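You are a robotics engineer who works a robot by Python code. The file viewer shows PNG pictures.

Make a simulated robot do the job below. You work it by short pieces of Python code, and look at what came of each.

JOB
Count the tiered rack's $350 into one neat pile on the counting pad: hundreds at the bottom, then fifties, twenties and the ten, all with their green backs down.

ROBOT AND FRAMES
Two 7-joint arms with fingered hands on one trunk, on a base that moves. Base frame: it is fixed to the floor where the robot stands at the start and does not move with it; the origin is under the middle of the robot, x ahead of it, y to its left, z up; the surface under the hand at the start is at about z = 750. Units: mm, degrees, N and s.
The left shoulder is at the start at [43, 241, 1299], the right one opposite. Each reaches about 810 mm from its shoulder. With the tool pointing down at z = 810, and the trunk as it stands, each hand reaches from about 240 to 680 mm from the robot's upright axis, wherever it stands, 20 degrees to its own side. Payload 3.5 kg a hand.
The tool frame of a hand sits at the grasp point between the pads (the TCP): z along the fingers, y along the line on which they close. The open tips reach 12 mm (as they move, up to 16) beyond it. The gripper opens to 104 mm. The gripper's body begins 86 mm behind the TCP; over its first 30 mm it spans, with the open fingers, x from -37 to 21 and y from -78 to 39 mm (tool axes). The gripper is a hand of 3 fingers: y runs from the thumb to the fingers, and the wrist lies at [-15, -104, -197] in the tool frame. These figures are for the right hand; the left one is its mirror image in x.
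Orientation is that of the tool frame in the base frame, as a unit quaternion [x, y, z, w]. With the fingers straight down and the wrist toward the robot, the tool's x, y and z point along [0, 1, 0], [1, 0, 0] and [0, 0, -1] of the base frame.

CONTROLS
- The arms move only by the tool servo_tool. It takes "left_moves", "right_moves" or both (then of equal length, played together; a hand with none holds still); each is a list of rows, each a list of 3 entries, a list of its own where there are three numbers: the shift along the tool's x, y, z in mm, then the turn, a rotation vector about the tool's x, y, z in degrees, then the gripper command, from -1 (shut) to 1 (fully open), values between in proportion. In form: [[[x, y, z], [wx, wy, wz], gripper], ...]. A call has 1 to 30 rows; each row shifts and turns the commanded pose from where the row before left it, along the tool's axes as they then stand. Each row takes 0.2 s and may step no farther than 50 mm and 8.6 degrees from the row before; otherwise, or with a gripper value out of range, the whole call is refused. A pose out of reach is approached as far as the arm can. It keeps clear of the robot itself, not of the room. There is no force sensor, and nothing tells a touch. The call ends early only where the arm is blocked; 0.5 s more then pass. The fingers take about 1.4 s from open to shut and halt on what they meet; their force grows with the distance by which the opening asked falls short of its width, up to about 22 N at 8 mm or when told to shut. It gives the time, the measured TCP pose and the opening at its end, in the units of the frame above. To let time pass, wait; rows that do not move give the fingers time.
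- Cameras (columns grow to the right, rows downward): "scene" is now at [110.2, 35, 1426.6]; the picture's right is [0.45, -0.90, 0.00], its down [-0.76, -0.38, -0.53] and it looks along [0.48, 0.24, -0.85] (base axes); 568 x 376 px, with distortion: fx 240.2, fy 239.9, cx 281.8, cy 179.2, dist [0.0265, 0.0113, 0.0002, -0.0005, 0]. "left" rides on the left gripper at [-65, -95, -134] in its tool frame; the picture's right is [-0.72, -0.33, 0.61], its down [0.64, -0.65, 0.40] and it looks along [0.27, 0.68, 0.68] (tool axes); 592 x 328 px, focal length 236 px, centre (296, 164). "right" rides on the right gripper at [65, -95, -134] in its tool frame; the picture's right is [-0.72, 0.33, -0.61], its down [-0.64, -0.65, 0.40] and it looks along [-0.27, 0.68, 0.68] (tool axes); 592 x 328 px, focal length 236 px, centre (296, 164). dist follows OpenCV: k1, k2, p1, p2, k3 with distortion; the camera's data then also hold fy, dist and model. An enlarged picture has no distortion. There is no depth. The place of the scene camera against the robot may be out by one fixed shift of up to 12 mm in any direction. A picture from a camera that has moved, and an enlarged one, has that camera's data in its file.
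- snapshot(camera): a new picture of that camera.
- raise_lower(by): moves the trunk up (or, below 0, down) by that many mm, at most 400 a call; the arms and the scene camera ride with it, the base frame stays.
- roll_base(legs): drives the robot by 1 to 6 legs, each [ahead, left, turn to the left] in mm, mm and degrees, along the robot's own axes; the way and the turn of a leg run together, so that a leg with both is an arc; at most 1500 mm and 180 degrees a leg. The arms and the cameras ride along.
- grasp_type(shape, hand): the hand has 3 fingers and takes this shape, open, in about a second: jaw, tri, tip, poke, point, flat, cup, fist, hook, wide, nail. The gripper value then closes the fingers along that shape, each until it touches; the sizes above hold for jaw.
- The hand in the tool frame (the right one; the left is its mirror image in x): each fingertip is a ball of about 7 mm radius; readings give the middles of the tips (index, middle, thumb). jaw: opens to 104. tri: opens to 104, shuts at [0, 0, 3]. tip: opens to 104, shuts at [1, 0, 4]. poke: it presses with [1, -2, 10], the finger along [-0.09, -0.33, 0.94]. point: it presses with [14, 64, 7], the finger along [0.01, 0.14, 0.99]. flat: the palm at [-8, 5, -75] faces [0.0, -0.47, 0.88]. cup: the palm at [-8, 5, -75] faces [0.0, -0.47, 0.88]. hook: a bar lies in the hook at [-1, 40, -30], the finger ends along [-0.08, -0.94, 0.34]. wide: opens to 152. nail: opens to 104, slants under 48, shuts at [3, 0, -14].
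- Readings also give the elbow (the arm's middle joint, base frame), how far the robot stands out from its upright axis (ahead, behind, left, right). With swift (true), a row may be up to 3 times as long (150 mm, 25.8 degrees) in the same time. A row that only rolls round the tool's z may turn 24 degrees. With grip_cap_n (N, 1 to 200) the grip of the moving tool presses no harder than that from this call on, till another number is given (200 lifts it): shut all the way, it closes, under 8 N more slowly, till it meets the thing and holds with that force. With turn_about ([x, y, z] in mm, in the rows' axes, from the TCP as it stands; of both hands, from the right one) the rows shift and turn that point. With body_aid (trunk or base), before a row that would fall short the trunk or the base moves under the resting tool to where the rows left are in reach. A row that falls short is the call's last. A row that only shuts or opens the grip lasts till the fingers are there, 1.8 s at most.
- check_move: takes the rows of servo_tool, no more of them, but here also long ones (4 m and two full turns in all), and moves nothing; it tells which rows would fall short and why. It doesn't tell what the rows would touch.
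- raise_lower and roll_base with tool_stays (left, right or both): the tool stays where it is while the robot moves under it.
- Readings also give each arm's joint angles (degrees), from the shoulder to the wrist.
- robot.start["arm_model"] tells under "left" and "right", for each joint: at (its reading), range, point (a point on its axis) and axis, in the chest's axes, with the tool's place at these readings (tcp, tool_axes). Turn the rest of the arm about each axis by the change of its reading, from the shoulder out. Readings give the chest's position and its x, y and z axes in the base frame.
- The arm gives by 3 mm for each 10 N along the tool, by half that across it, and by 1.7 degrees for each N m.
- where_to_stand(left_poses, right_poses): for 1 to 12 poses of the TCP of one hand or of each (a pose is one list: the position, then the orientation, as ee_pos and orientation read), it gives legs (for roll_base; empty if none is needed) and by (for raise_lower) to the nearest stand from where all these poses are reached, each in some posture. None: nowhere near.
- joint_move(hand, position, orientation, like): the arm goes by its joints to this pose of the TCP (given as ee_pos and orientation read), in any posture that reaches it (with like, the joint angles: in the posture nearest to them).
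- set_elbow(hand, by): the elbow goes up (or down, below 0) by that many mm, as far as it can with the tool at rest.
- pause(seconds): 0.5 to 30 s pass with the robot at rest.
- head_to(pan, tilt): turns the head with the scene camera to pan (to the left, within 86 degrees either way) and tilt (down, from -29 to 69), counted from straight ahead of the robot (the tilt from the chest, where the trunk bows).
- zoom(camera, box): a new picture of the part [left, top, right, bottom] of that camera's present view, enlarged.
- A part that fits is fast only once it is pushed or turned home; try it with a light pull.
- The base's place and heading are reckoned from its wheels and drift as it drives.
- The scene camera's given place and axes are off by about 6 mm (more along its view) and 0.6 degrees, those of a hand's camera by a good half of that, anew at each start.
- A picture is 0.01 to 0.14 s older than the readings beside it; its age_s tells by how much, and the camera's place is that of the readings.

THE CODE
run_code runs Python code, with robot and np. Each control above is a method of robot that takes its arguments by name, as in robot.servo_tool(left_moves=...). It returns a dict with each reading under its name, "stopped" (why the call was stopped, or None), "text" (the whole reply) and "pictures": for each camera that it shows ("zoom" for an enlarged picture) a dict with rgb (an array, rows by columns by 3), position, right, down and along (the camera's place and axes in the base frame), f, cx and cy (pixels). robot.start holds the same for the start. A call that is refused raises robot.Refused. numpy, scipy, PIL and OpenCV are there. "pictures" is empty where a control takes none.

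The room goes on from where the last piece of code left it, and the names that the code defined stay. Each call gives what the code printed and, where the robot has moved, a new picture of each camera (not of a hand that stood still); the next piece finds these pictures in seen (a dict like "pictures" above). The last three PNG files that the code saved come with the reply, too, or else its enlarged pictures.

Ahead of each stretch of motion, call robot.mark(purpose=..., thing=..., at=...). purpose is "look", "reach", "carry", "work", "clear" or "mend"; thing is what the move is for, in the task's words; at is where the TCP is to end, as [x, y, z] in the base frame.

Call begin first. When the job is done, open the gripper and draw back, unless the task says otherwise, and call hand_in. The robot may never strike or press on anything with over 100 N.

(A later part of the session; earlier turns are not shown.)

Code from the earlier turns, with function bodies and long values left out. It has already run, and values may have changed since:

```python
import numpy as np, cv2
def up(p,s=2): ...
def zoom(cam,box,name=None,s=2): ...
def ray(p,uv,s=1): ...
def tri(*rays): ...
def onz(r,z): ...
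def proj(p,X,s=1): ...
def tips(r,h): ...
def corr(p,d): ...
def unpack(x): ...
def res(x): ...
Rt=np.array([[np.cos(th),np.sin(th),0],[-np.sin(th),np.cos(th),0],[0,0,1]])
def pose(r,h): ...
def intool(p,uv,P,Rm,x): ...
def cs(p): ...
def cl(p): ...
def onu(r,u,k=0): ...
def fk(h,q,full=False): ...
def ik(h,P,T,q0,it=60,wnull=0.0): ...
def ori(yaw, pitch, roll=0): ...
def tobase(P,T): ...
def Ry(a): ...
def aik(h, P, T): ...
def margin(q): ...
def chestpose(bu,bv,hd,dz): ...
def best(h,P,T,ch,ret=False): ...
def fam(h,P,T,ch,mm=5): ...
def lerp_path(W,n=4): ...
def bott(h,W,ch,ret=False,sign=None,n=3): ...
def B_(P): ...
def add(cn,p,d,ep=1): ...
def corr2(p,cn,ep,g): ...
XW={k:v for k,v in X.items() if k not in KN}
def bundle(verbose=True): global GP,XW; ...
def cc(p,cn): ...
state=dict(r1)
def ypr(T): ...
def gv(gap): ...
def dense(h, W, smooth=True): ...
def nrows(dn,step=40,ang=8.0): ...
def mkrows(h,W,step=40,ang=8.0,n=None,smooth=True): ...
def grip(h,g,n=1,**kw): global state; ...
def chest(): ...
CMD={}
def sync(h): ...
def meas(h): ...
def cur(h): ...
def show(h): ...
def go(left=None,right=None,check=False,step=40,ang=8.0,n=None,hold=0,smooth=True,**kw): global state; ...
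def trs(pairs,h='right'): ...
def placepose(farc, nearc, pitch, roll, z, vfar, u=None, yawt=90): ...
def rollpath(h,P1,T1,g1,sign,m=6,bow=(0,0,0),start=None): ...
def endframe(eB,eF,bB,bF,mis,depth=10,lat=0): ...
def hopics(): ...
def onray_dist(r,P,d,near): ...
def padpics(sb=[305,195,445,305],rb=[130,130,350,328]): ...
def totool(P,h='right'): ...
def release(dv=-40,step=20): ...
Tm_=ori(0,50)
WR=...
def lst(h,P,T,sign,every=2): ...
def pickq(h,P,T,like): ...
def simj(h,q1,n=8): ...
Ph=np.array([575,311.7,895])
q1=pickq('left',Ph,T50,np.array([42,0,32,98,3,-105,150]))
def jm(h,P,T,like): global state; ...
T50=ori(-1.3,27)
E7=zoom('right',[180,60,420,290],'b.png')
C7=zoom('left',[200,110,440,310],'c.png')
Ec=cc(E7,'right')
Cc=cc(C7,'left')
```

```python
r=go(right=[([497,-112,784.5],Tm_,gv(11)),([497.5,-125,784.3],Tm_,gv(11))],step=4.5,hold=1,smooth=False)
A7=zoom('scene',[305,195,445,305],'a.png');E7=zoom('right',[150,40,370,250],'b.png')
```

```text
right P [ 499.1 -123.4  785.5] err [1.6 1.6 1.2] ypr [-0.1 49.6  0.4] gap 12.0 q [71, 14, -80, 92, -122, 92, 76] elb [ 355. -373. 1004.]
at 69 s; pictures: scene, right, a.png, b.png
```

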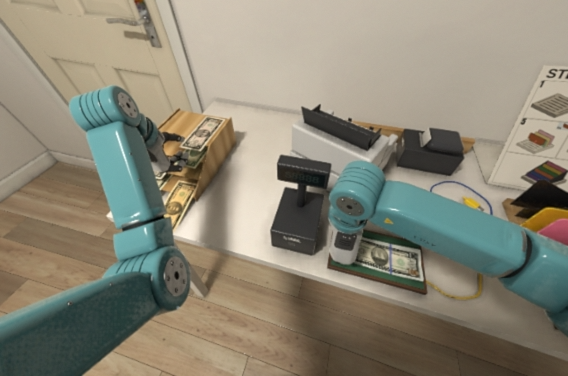

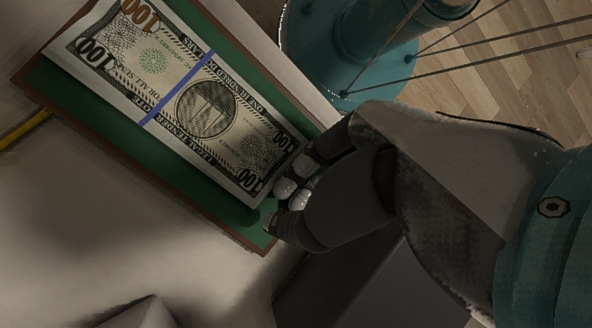

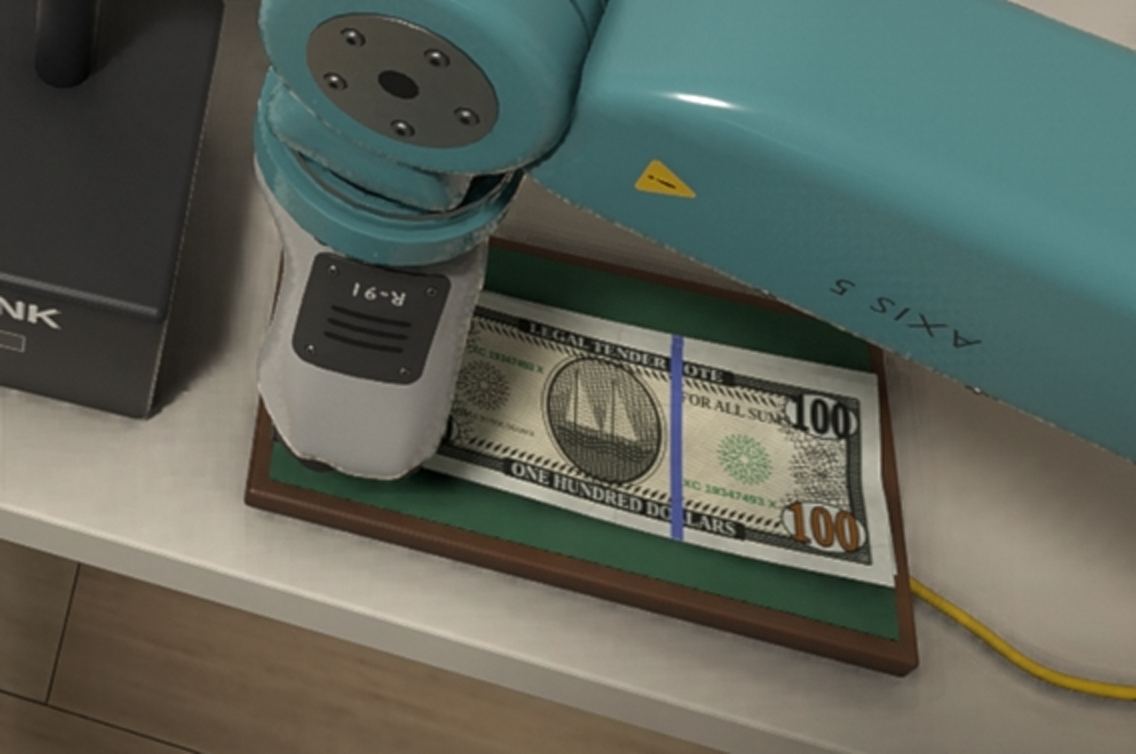

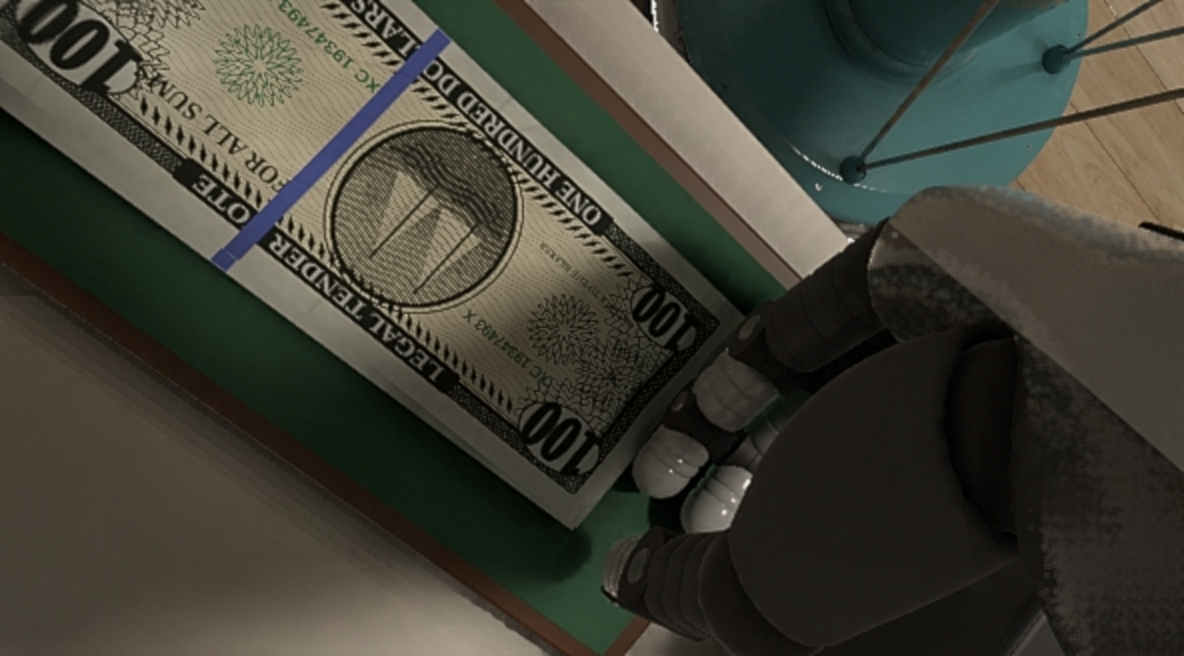

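```python
robot.mark(purpose='reach',thing='the top fifty in the tiered rack',at=B_([632,310.5,853.5]))
WR=[([497,-117,787],Tm_,gv(11)),([492,-118,830],ori(3,48),gv(11)),([465,-170,880],ori(50,25),gv(24)),([437,-200,905],ori(88,8),gv(38))]
WL=[([604,311,860],T50,gv(15)),([616,310.5,853.5],T50,gv(14)),([632,310.5,853.3],T50,gv(14))]
if go(left=WL,right=WR,check=True): r=go(left=WL,right=WR,step=28,hold=1);print(r['left_fingertips'])
A3=zoom('scene',[140,100,240,185],'a.png');C3=zoom('left',[240,150,410,290],'b.png');A7=zoom('scene',[305,195,445,305],'c.png')
```

```text
13 rows; every row is in reach
left P [631.5 310.  853. ] err [-0.5 -0.5 -0.3] ypr [-1.  27.2  0.1] gap 13.4 q [45, 0, 28, 90, -4, -99, 151] elb [284. 167. 913.]
right P [ 438.1 -199.9  906.2] err [1.1 0.1 1.2] ypr [87.5  7.6 -0.2] gap 38.7 q [69, 64, -76, 119, -77, 48, -47] elb [ 232. -589. 1072.]
[[-6.3, 14.3, 3.7], [11.0, 13.8, 3.7], [0.8, -16.8, 4.2]]
at 72 s; pictures: scene, right, left, a.png, b.png, c.png
```

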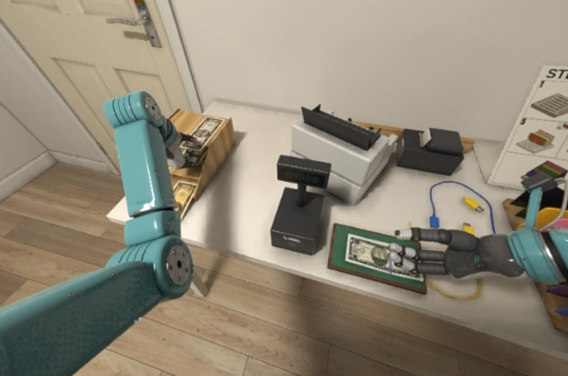

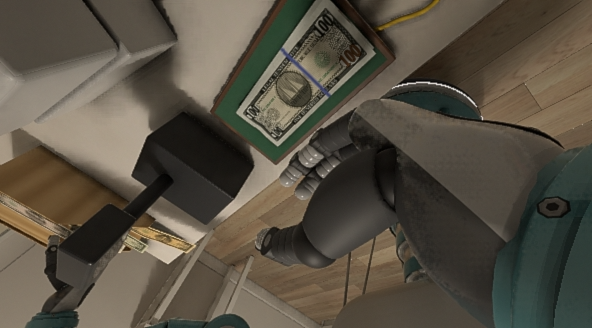

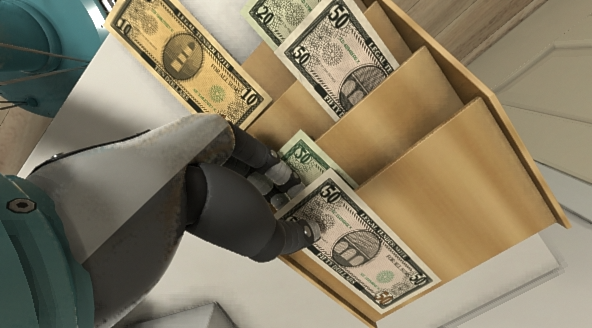

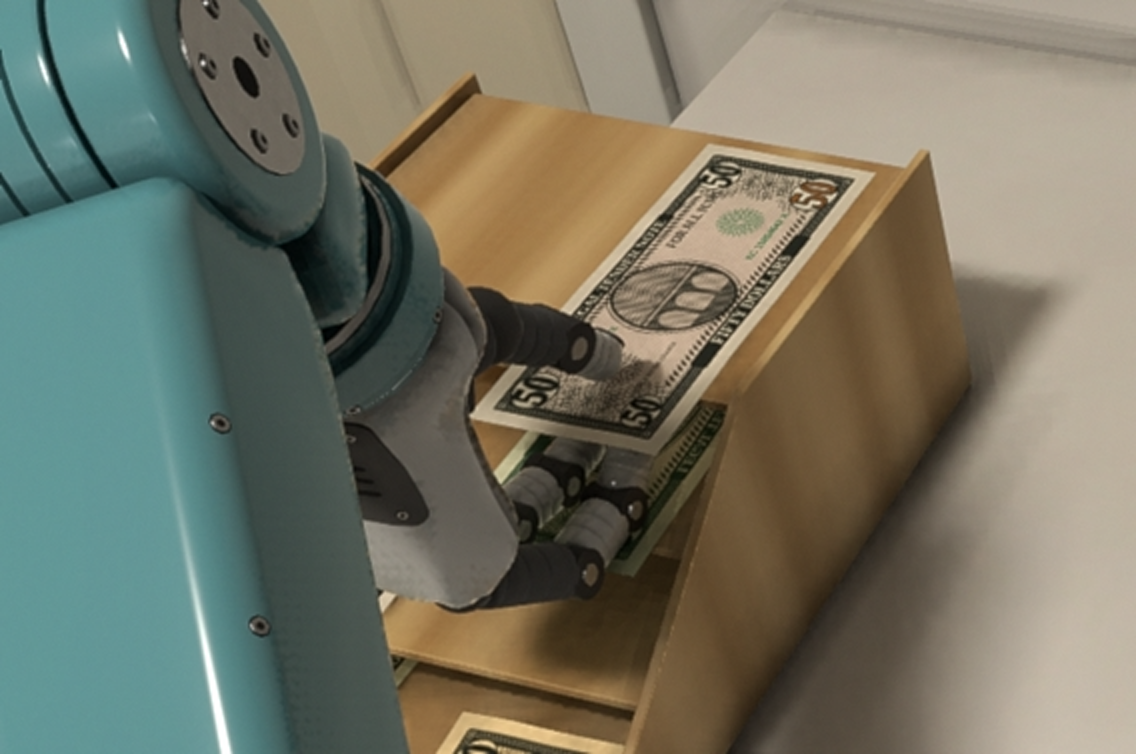

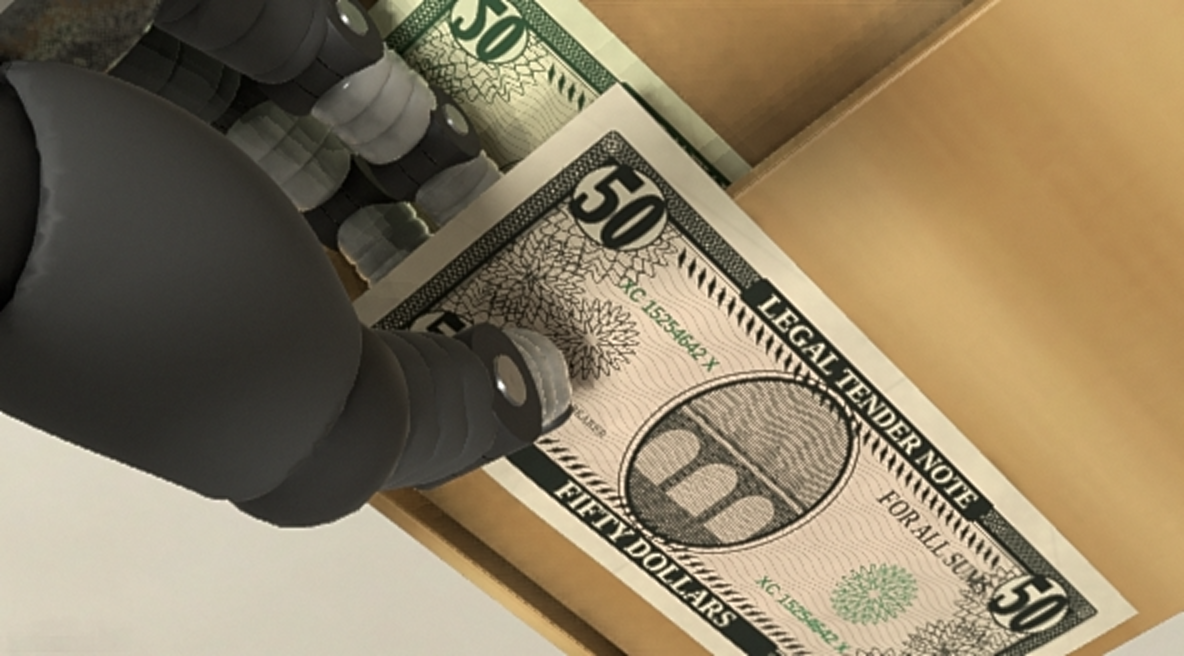

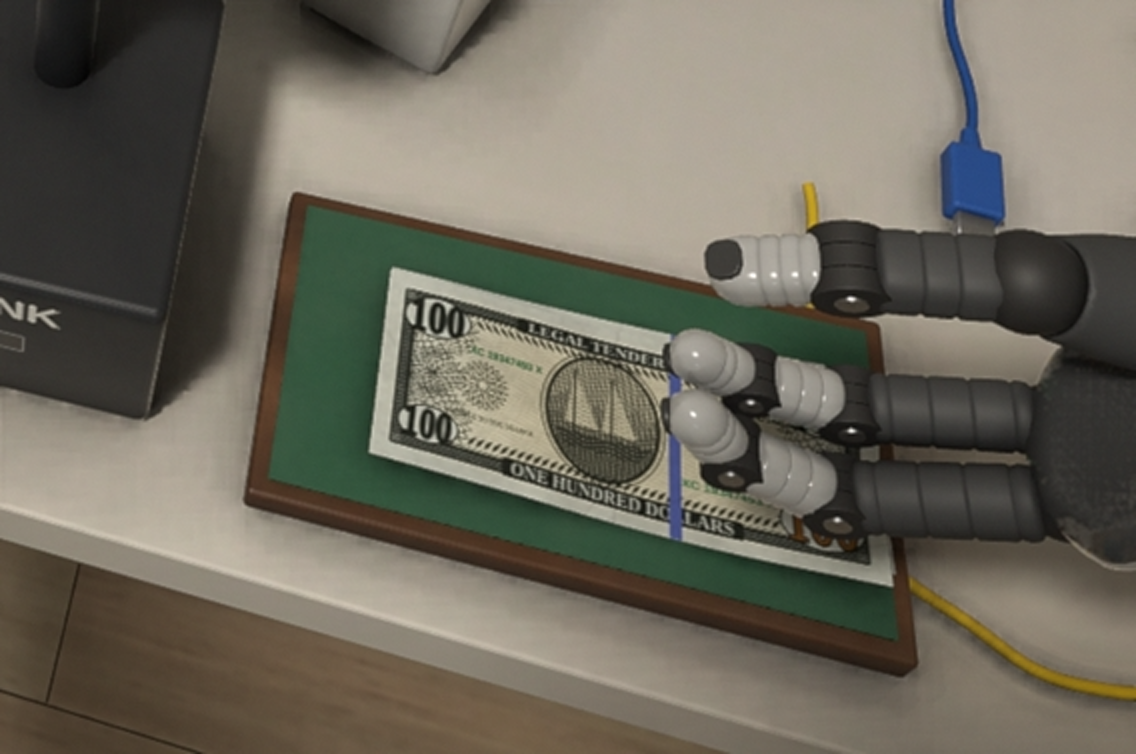

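```python
T18=ori(-1.3,19)
r=go(left=[([631.5,310.5,863],T18,gv(9))],step=9,grip_cap_n=3)
r=grip('left',-1,2,grip_cap_n=3)
robot.mark(purpose='carry',thing='the first fifty, to the right hand',at=B_([435,10,930]))
WL=[([620,310,905],ori(-3,15),-1),([585,305,965],ori(-14,8),-1)]
if go(left=WL,check=True): r=go(left=WL,step=24);print(r['left_fingertips'])
A4=zoom('scene',[130,60,270,190],'a.png');C4=zoom('left',[220,130,460,328],'b.png')
```

```text
left P [631.4 311.4 862.9] err [-0.1  0.9 -0.1] ypr [-0.9 18.7 -0. ] gap 7.7 q [41, -2, 31, 96, 1, -93, 149] elb [269. 159. 906.]
left P [631.5 310.9 862.8] err [-0.   0.4 -0.2] ypr [-1.1 18.8 -0.1] gap 0.0 q [41, -2, 31, 96, 1, -93, 149] elb [269. 159. 906.]
[[-7.5, 5.0, 5.3], [11.9, 1.3, 4.8], [0.0, -6.6, 4.8]] None
3 rows; every row is in reach
left P [584.7 305.9 964.8] err [-0.3  0.9 -0.2] ypr [-13.5   7.9  -0.1] gap 0.0 q [39, 7, 33, 114, 23, -108, 146] elb [259. 205. 898.]
[[-6.7, 3.9, 5.1], [10.1, 1.0, 3.6], [0.2, -8.0, 3.2]]
at 76 s; pictures: scene, left, a.png, b.png
```

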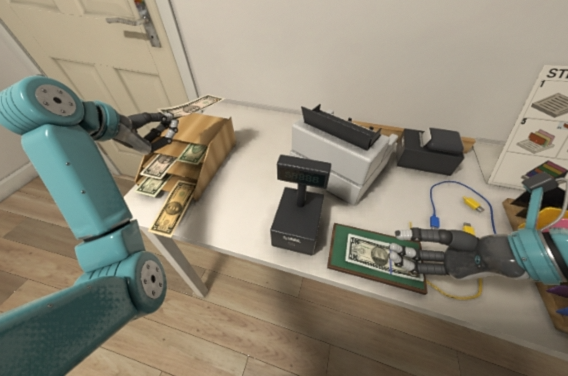

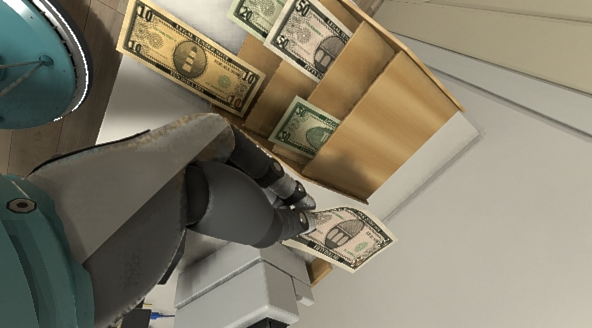

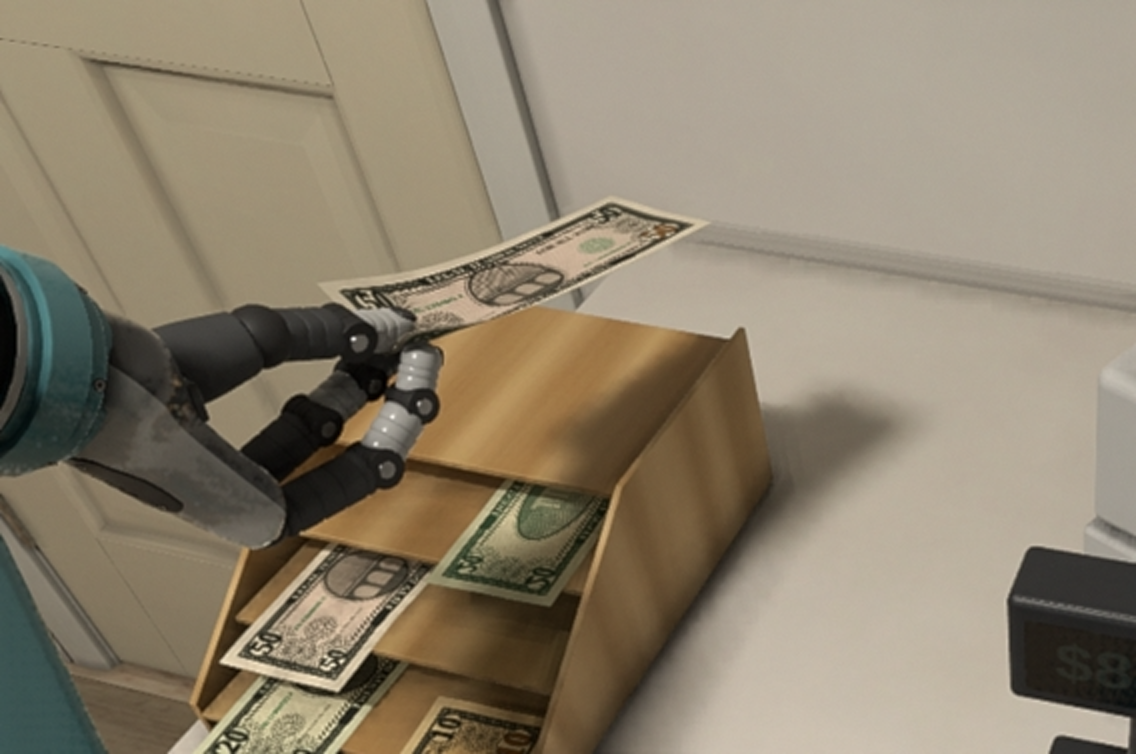

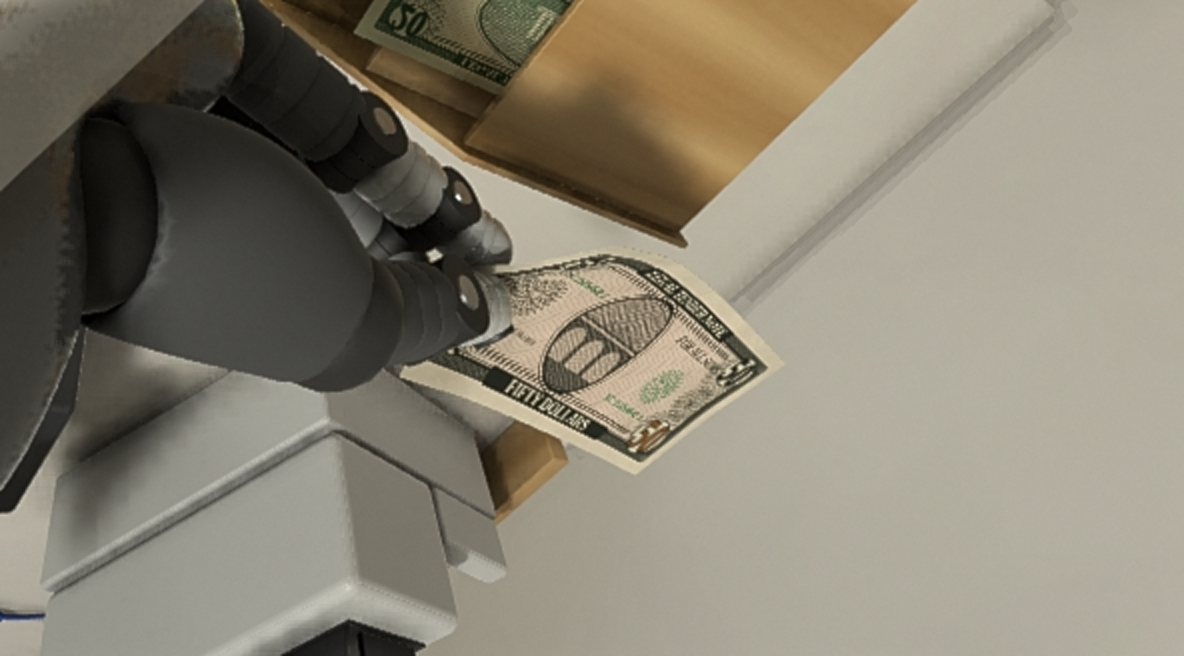

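```python
HL=np.array([438,8,930.]);THL=ori(-87,4)
WL=[([500,300,962],ori(-42,8),-1),([445,235,945],ori(-70,6),-1),(HL,THL,-1)]
if go(left=WL,check=True): r=go(left=WL,step=36,hold=1)
def hopics(sb=[240,170,420,300]):
    return zoom('scene',sb,'a.png'),zoom('left',[240,130,460,310],'b.png'),zoom('right',[132,130,352,328],'c.png')
A5,C5,E5=hopics()
```

```text
13 rows; every row is in reach
left P [437.9   6.1 928.4] err [-0.1 -1.9 -1.6] ypr [-86.6   4.    0.2] gap 0.0 q [26, 30, -11, 121, 79, -93, 137] elb [194. 299. 904.]
at 79 s; pictures: scene, left, a.png, b.png, c.png
```

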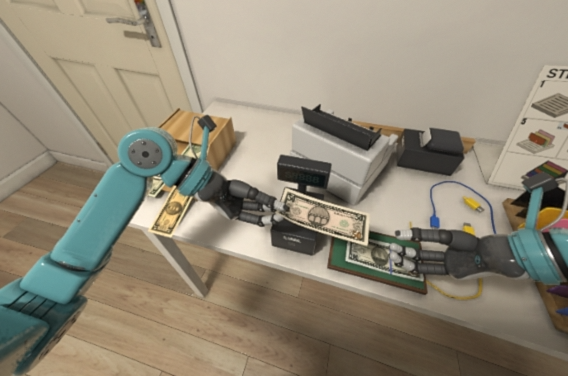

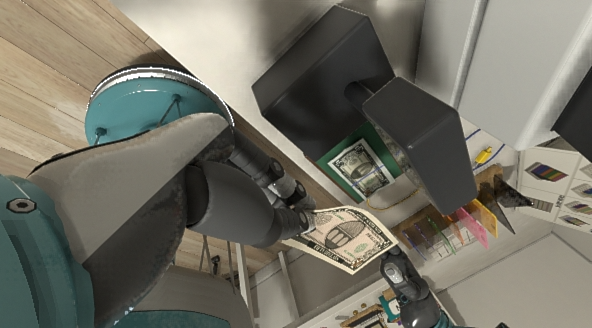

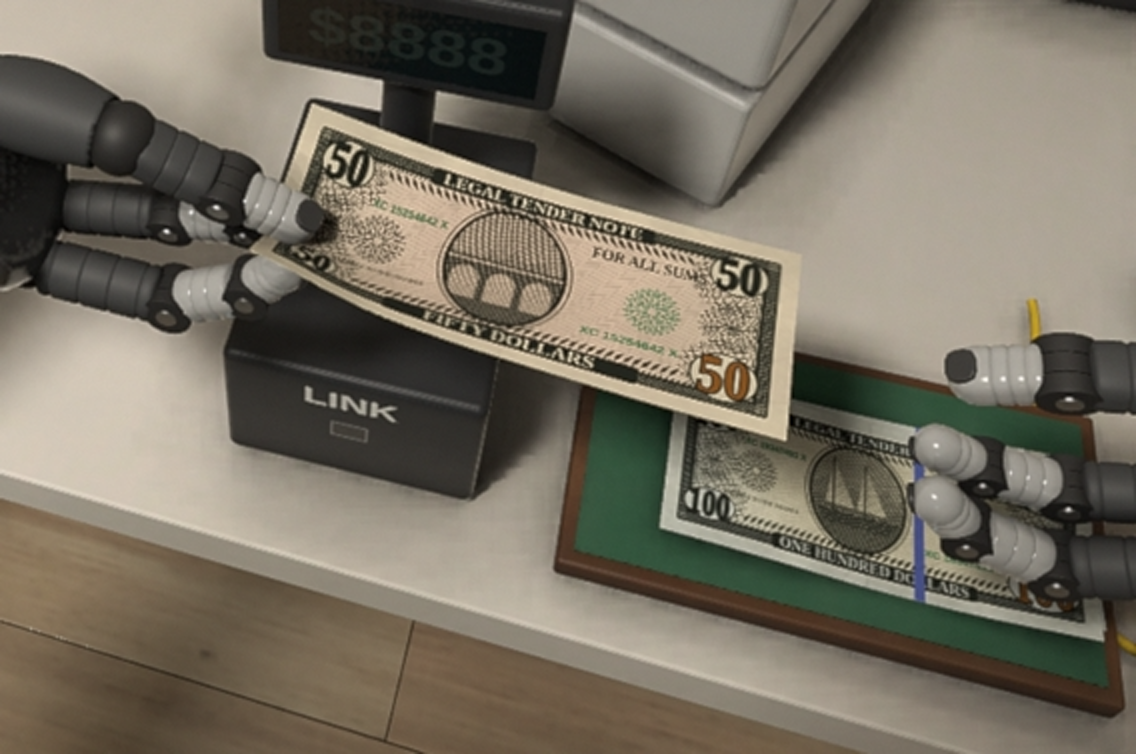

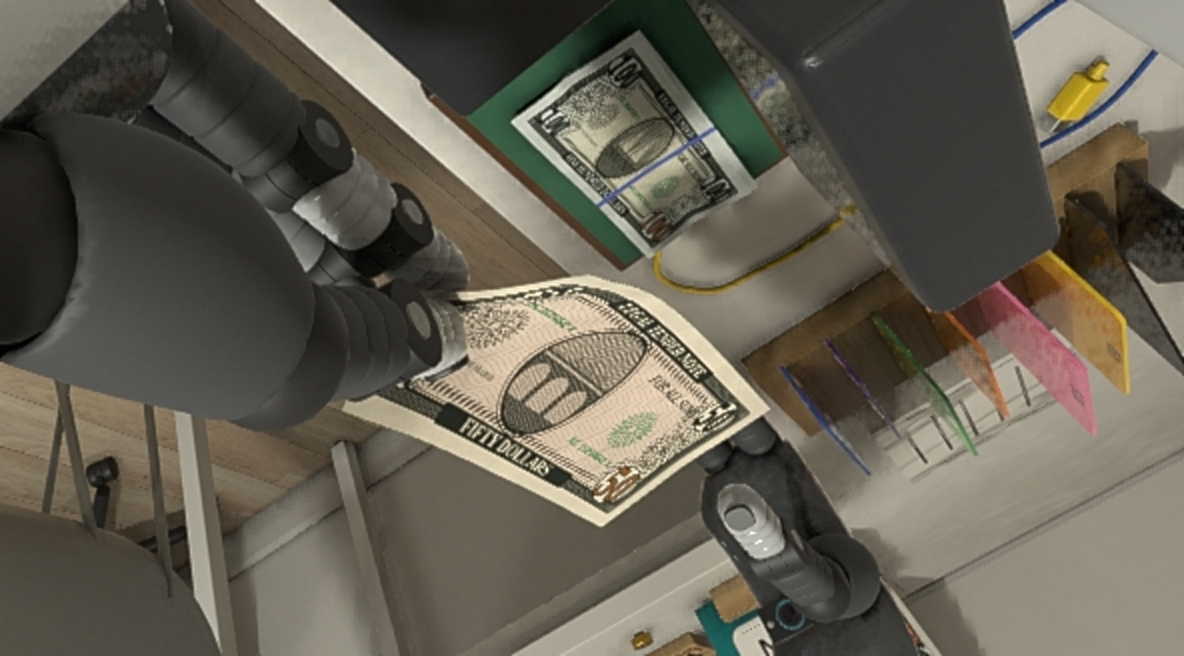

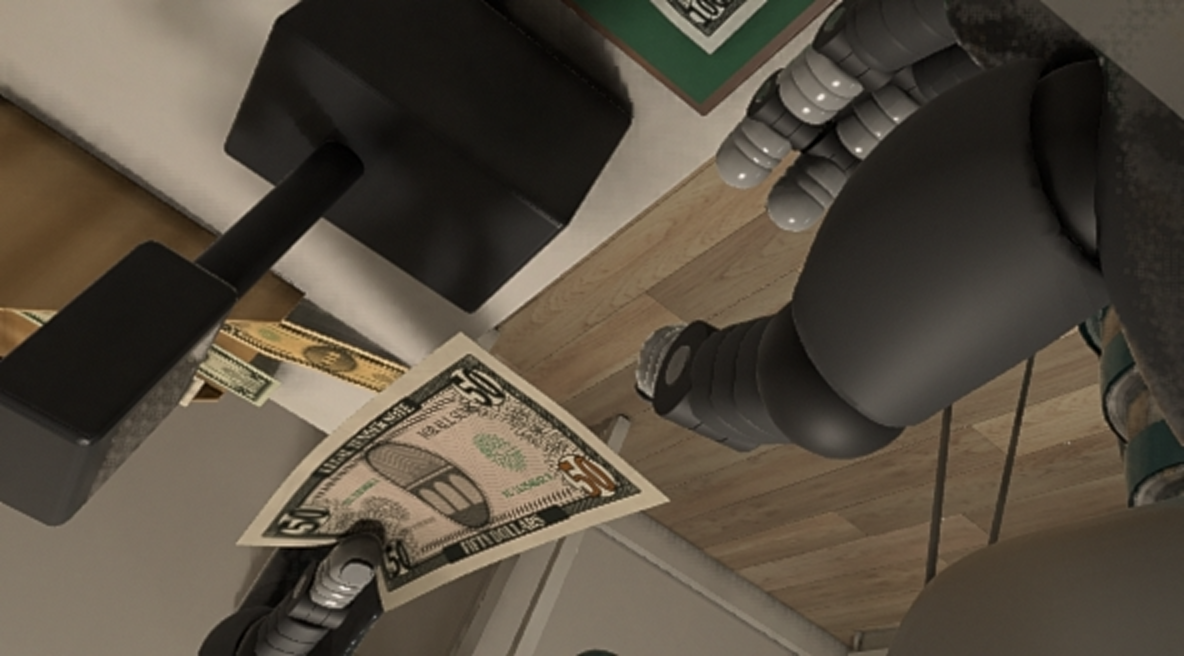

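```python
Q=trs([('fB',(A5,'scene',(801,253)),(C5,'left',(769,409)),(E5,'right',(461,332))),('fF',(A5,'scene',(786,440)),(C5,'left',(602,526)),(E5,'right',(669,499))),
('nB',(A5,'scene',(313,105)),(E5,'right',(237,545))),('nF',(A5,'scene',(250,250)),(E5,'right',(385,611)))],'left')
def handover(Q,mis=8,depth=9.5,lat=0,sag=3,cap=3):
    Pg,Tg,zb=endframe(Q['fB'],Q['fF'],Q['nB'],Q['nF'],mis,depth,lat);Pg=Pg+Tg@[0,sag,0];print(Pg,ypr(Tg))
    robot.mark(purpose='reach',thing='the free end of the bill in the left hand',at=B_(Pg))
    W=[(Pg-zb*26,Tg,gv(36)),(Pg,Tg,gv(24))]
    assert go(right=W,check=True)
    go(right=W,step=20,grip_cap_n=cap,hold=1)
    grip('right',-1,2,grip_cap_n=cap)
handover(Q,mis=0)
A5,C5,E5=hopics()
```

```text
fB tool [-23.8  -7.6 154.8] [0.3 0.4 0.3] tab [ 470.8 -147.2  925.2]
fF tool [ 41.5 -11.6 147.1] [0.6 0.4 0.6] tab [ 405.1 -143.6  929.5]
nB tool [-35.3 -16.7   0.4] [0.7 0.7] tab [473.2   6.5 945.2]
nF tool [ 18.6 -12.   -7.4] [0.4 0.4] tab [419.   11.5 940.8]
[ 438.  -140.   923.4] [86.5 -5.7  3.8]
3 rows; every row is in reach
right P [ 439.7 -139.7  922.3] err [ 1.8  0.3 -1.1] ypr [86.5 -6.   3.8] gap 24.4 q [66, 57, -77, 117, -69, 38, -50] elb [ 254. -567. 1049.]
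right P [ 439.8 -140.1  922.3] err [ 1.8 -0.2 -1.1] ypr [86.5 -6.   3.8] gap 0.0 q [66, 57, -77, 117, -68, 38, -50] elb [ 254. -567. 1049.]
[[6.0, 0.3, 3.5], [-10.8, 0.8, 4.3], [-1.2, -10.0, 5.1]] None
at 83 s; pictures: scene, right, a.png, b.png, c.png
```

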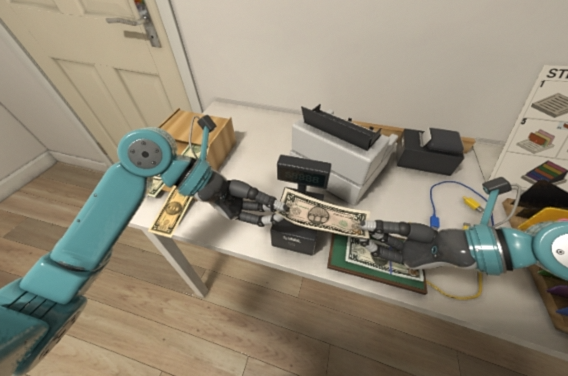

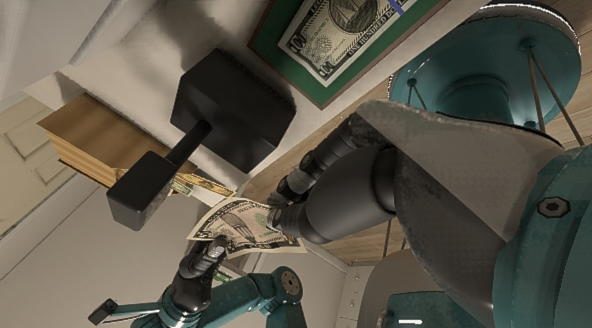

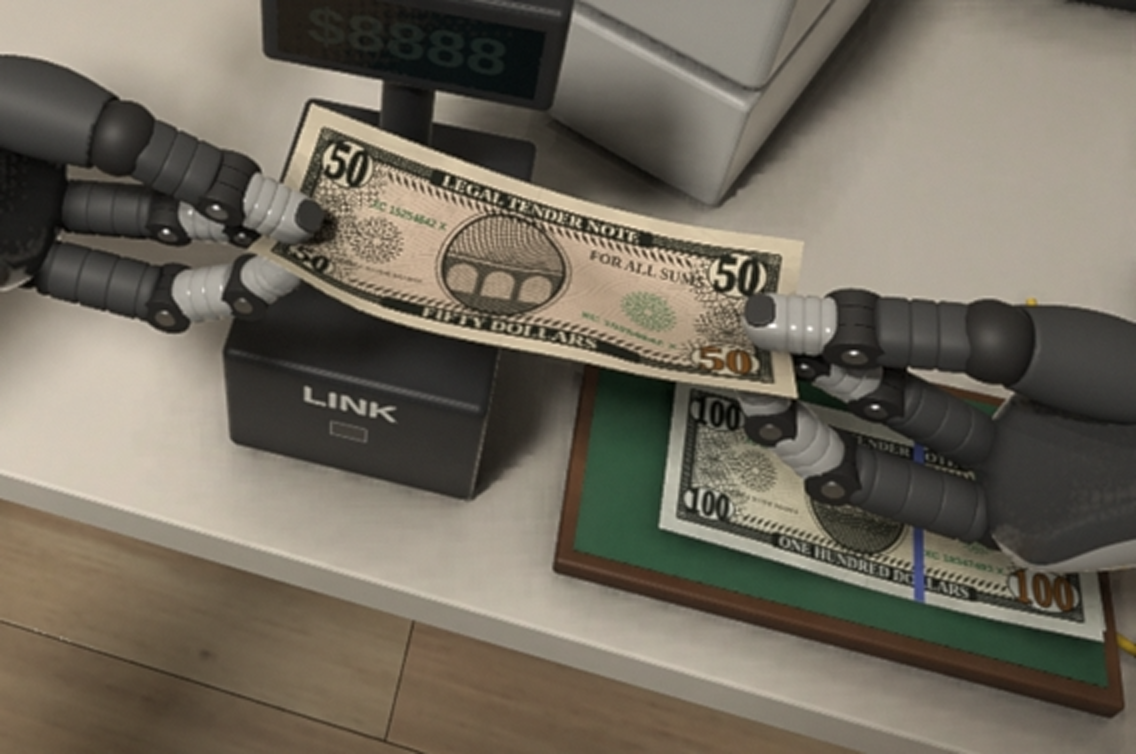

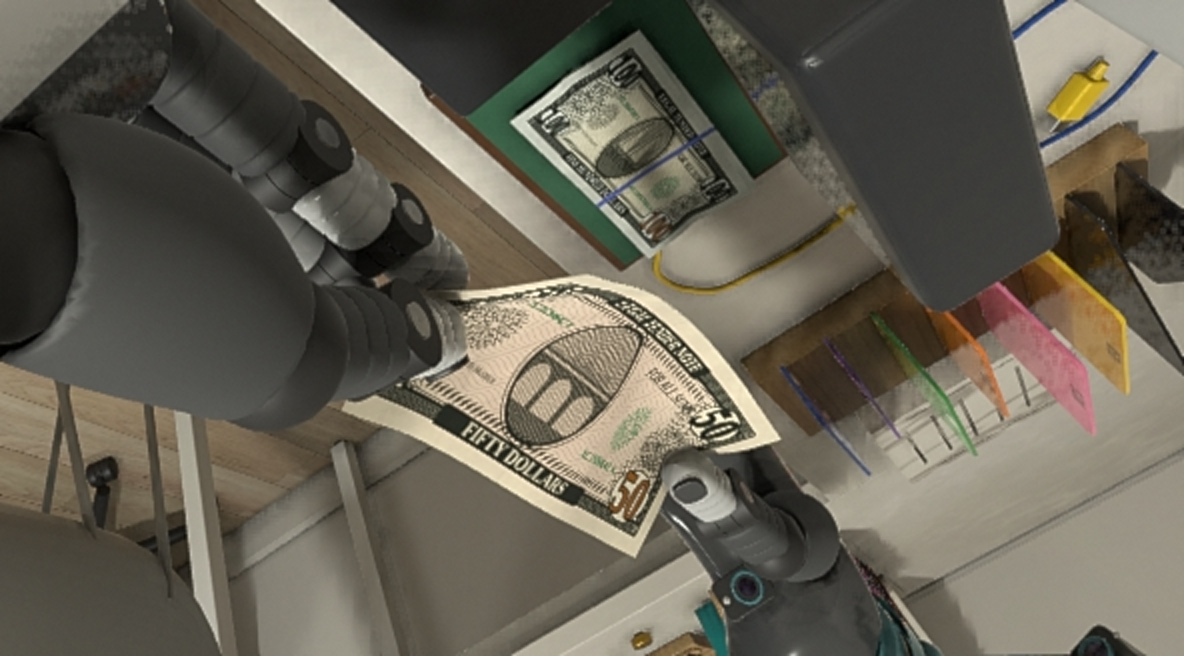

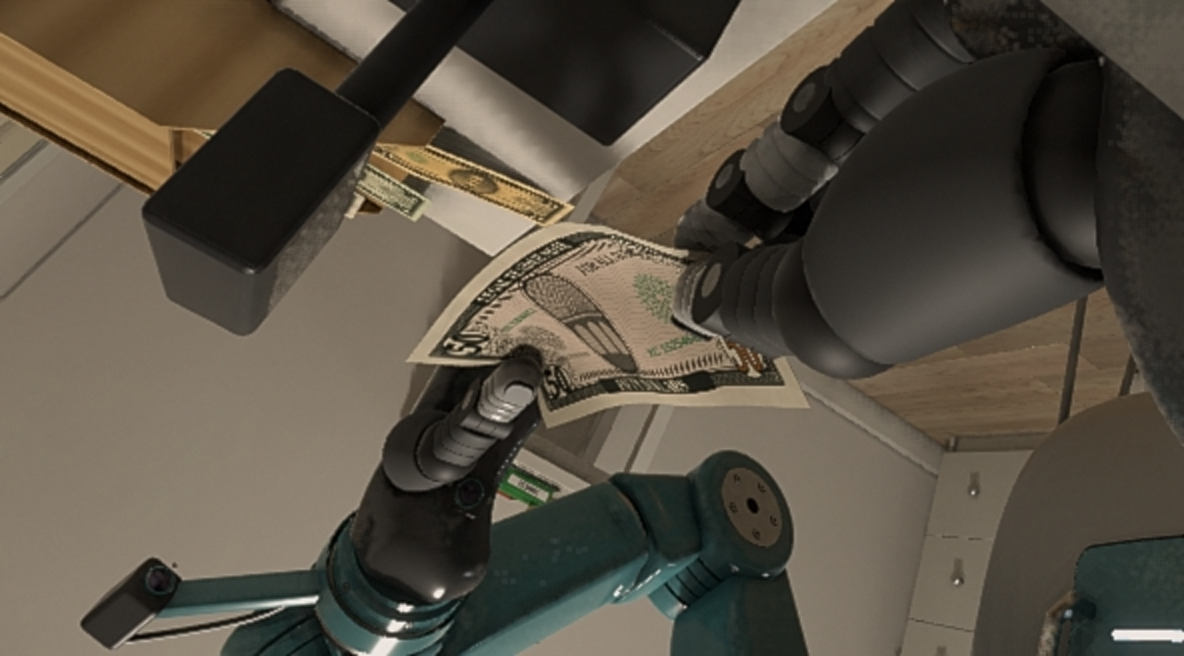

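```python
EL50=Rt@(XW['L50l']+XW['L50r'])/2;d=Rt@(XW['L50l']-XW['L50r']);print(EL50,np.degrees(np.arctan2(-d[0],d[1])))
robot.mark(purpose='carry',thing='the first fifty, onto the pile',at=B_([484,-280,792]))
r=grip('left',gv(22),1)
P,T=cur('left');TL50=ori(-1.8,28)
WL=[(P-T@[0,0,55],T,gv(20)),([440,250,915],ori(-50,14),gv(14)),([485,390,860],ori(-8,25),gv(14)),([EL50[0]-22,EL50[1]+1,EL50[2]+16],TL50,gv(14))]
WR=[([452,-200,905],ori(87,3,0),-1),([481,-268,838],ori(87,17,-5),-1)]
if go(left=WL,right=WR,check=True): r=go(left=WL,right=WR,step=38,hold=1)
A7,E7=padpics();C6=zoom('left',[200,110,440,310],'c.png')
```

```text
[540.2 407.8 795.1] -1.9876030749362794
left P [437.9   6.1 928.4] err [-0.1 -1.9 -1.6] ypr [-86.6   3.9   0.1] gap 23.4 q [26, 30, -11, 121, 79, -93, 137] elb [194. 299. 904.]
[[-6.2, 18.4, 3.9], [10.5, 17.5, 4.0], [0.2, -19.2, 2.9]] None
14 rows; every row is in reach
left P [519.8 408.7 810. ] err [ 1.6 -0.1 -1.1] ypr [-1.6 27.9  0.1] gap 15.3 q [16, 31, 22, 100, 36, -91, 165] elb [145. 318. 897.]
right P [ 481.3 -267.   837.9] err [ 0.3  1.  -0.1] ypr [86.7 16.7 -5.1] gap 0.0 q [70, 63, -81, 105, -79, 50, -60] elb [ 231. -585. 1068.]
at 87 s; pictures: scene, right, left, a.png, b.png, c.png
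```

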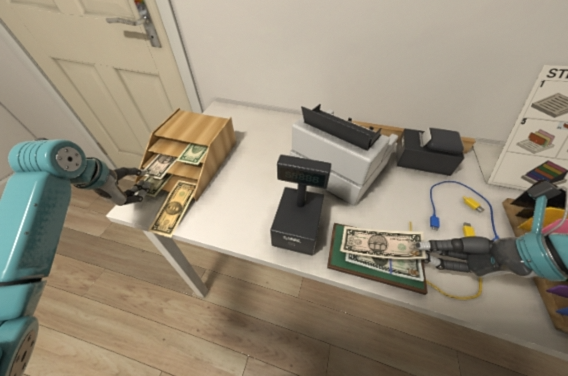

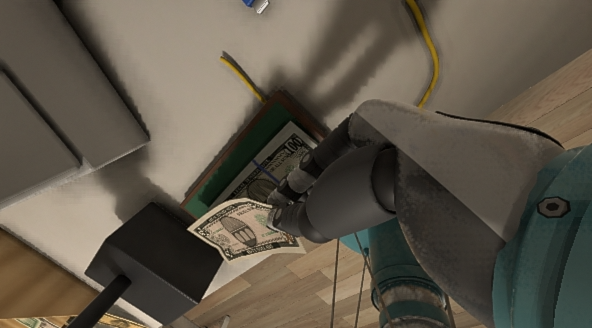

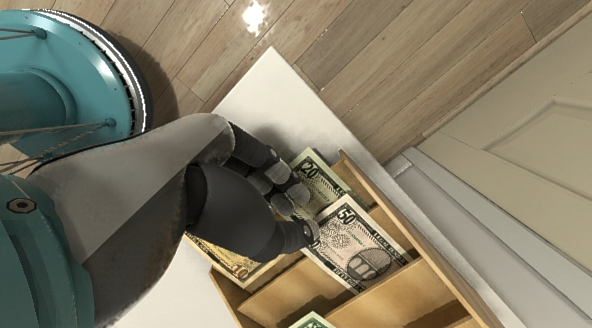

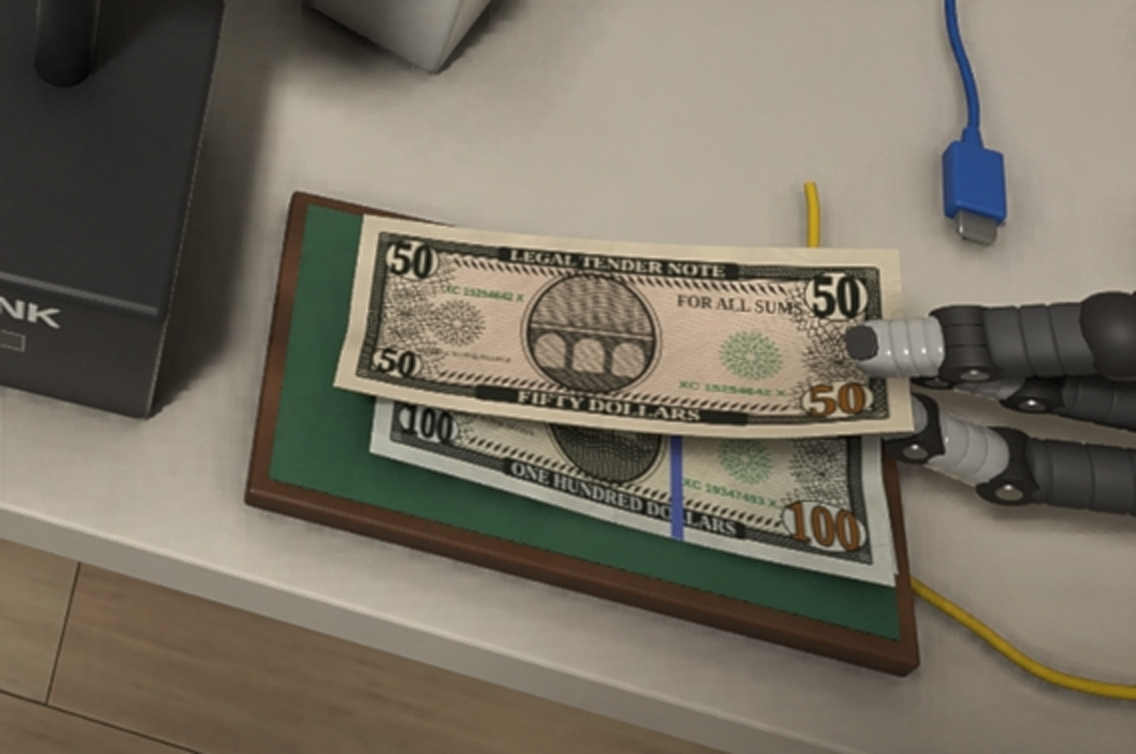

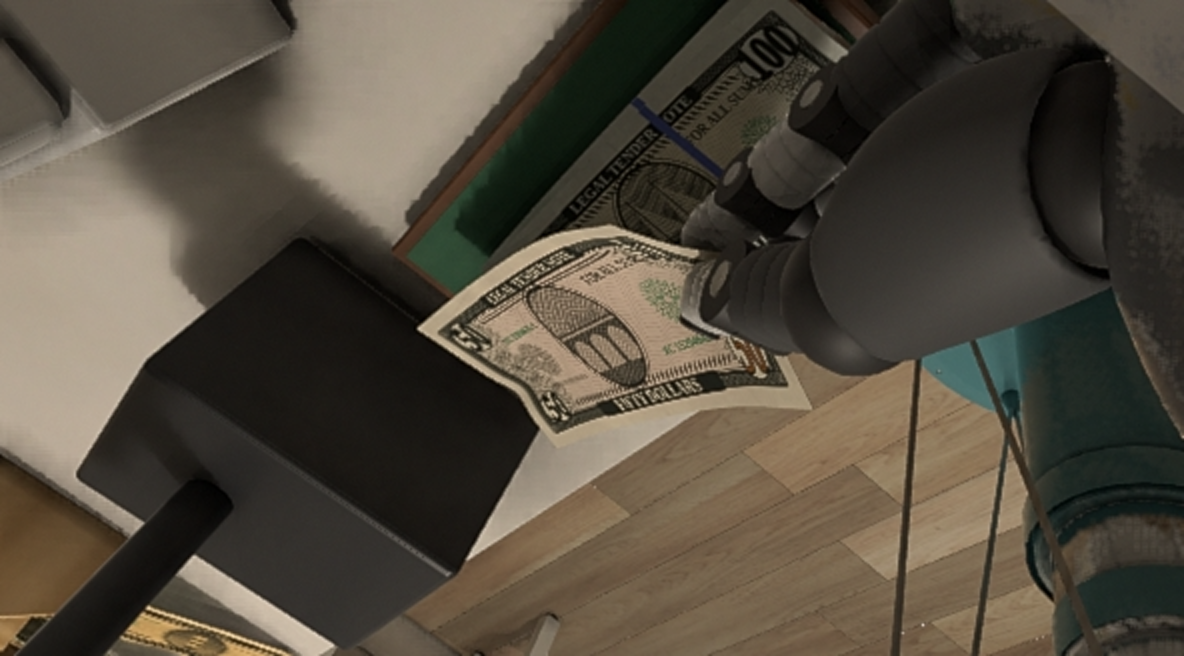

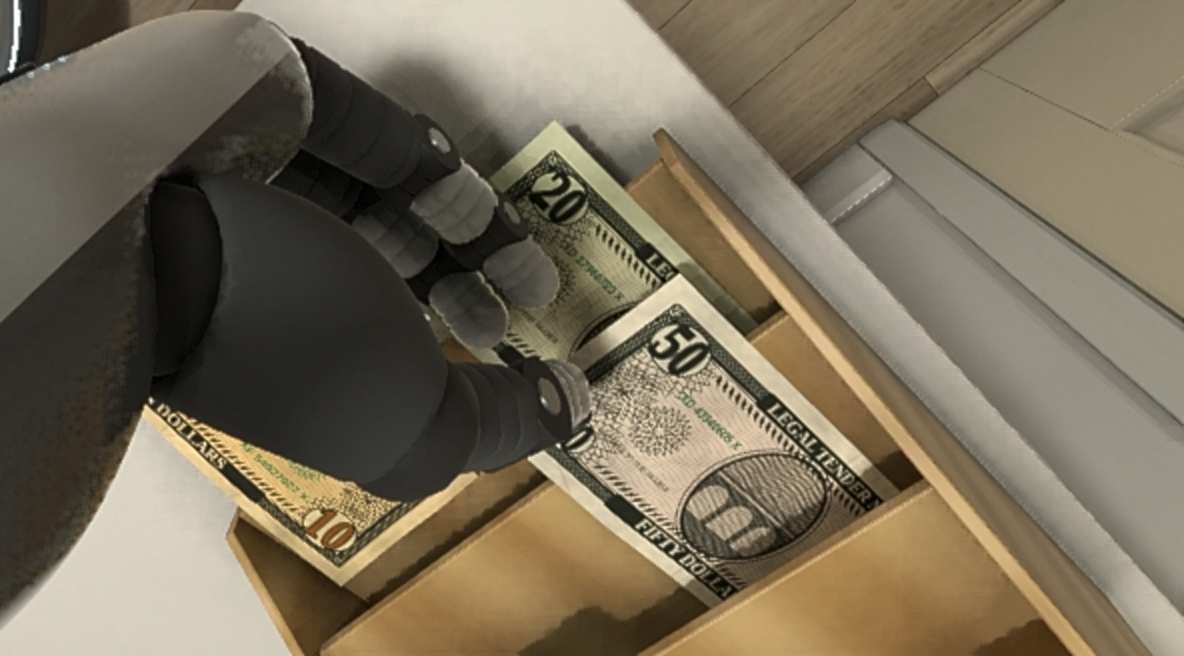

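```python
Q=trs([('farB',(A7,'scene',(363,215)),(E7,'right',(416,328))),('farF',(A7,'scene',(333,385)),(E7,'right',(557,447))),
('nearB',(A7,'scene',(899,251)),(E7,'right',(607,226))),('nearF',(A7,'scene',(914,431)),(E7,'right',(812,408)))])
def lay(Q,zf,vfar=-134,u=483.3,yawt=89.5,roll=-4):
    farc=totool((Q['farB']+Q['farF'])/2)+[0,2,0];nearc=totool((Q['nearB']+Q['nearF'])/2)*[1,.5,1]
    P1,T1=placepose(farc,nearc,17,roll,zf+14,vfar,u=u,yawt=yawt);print(P1,ypr(T1),'far z',(P1+T1@farc)[2])
    P2=np.array([P1[0]-0.3,P1[1]+0.5,zf]);T2=ori(ypr(T1)[0]+0.3,30,roll)
    return go(right=[(P1+[0,0,12],T1,-1),(P1,T1,-1),(P2,T2,-1)],step=11,ang=4.5,hold=1)
r=lay(Q,792.5)
A7,E7=padpics()
```

```text
farB tool [ 29.8   0.4 152.9] [0.7 0.7] tab [ 519.4 -121.9  796. ]
farF tool [-34.6  -6.8 152.4] [0.6 0.6] tab [ 454.7 -118.2  797.6]
nearB tool [ 28.8 -15.4  -1.6] [1.5 1.5] tab [ 508.7 -264.9  855.5]
nearF tool [-28.4 -20.4  -2.1] [1.4 1.4] tab [ 451.4 -262.2  855.6]
[ 482.5 -280.3  806.5] [88.7 17.  -4. ] far z 762.8292098510784
right P [ 482.8 -279.4  793.2] err [0.7 0.4 0.7] ypr [88.3 29.4 -4.3] gap 0.0 q [72, 59, -85, 103, -93, 56, -52] elb [ 252. -576. 1064.]
at 89 s; pictures: scene, right, a.png, b.png
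```

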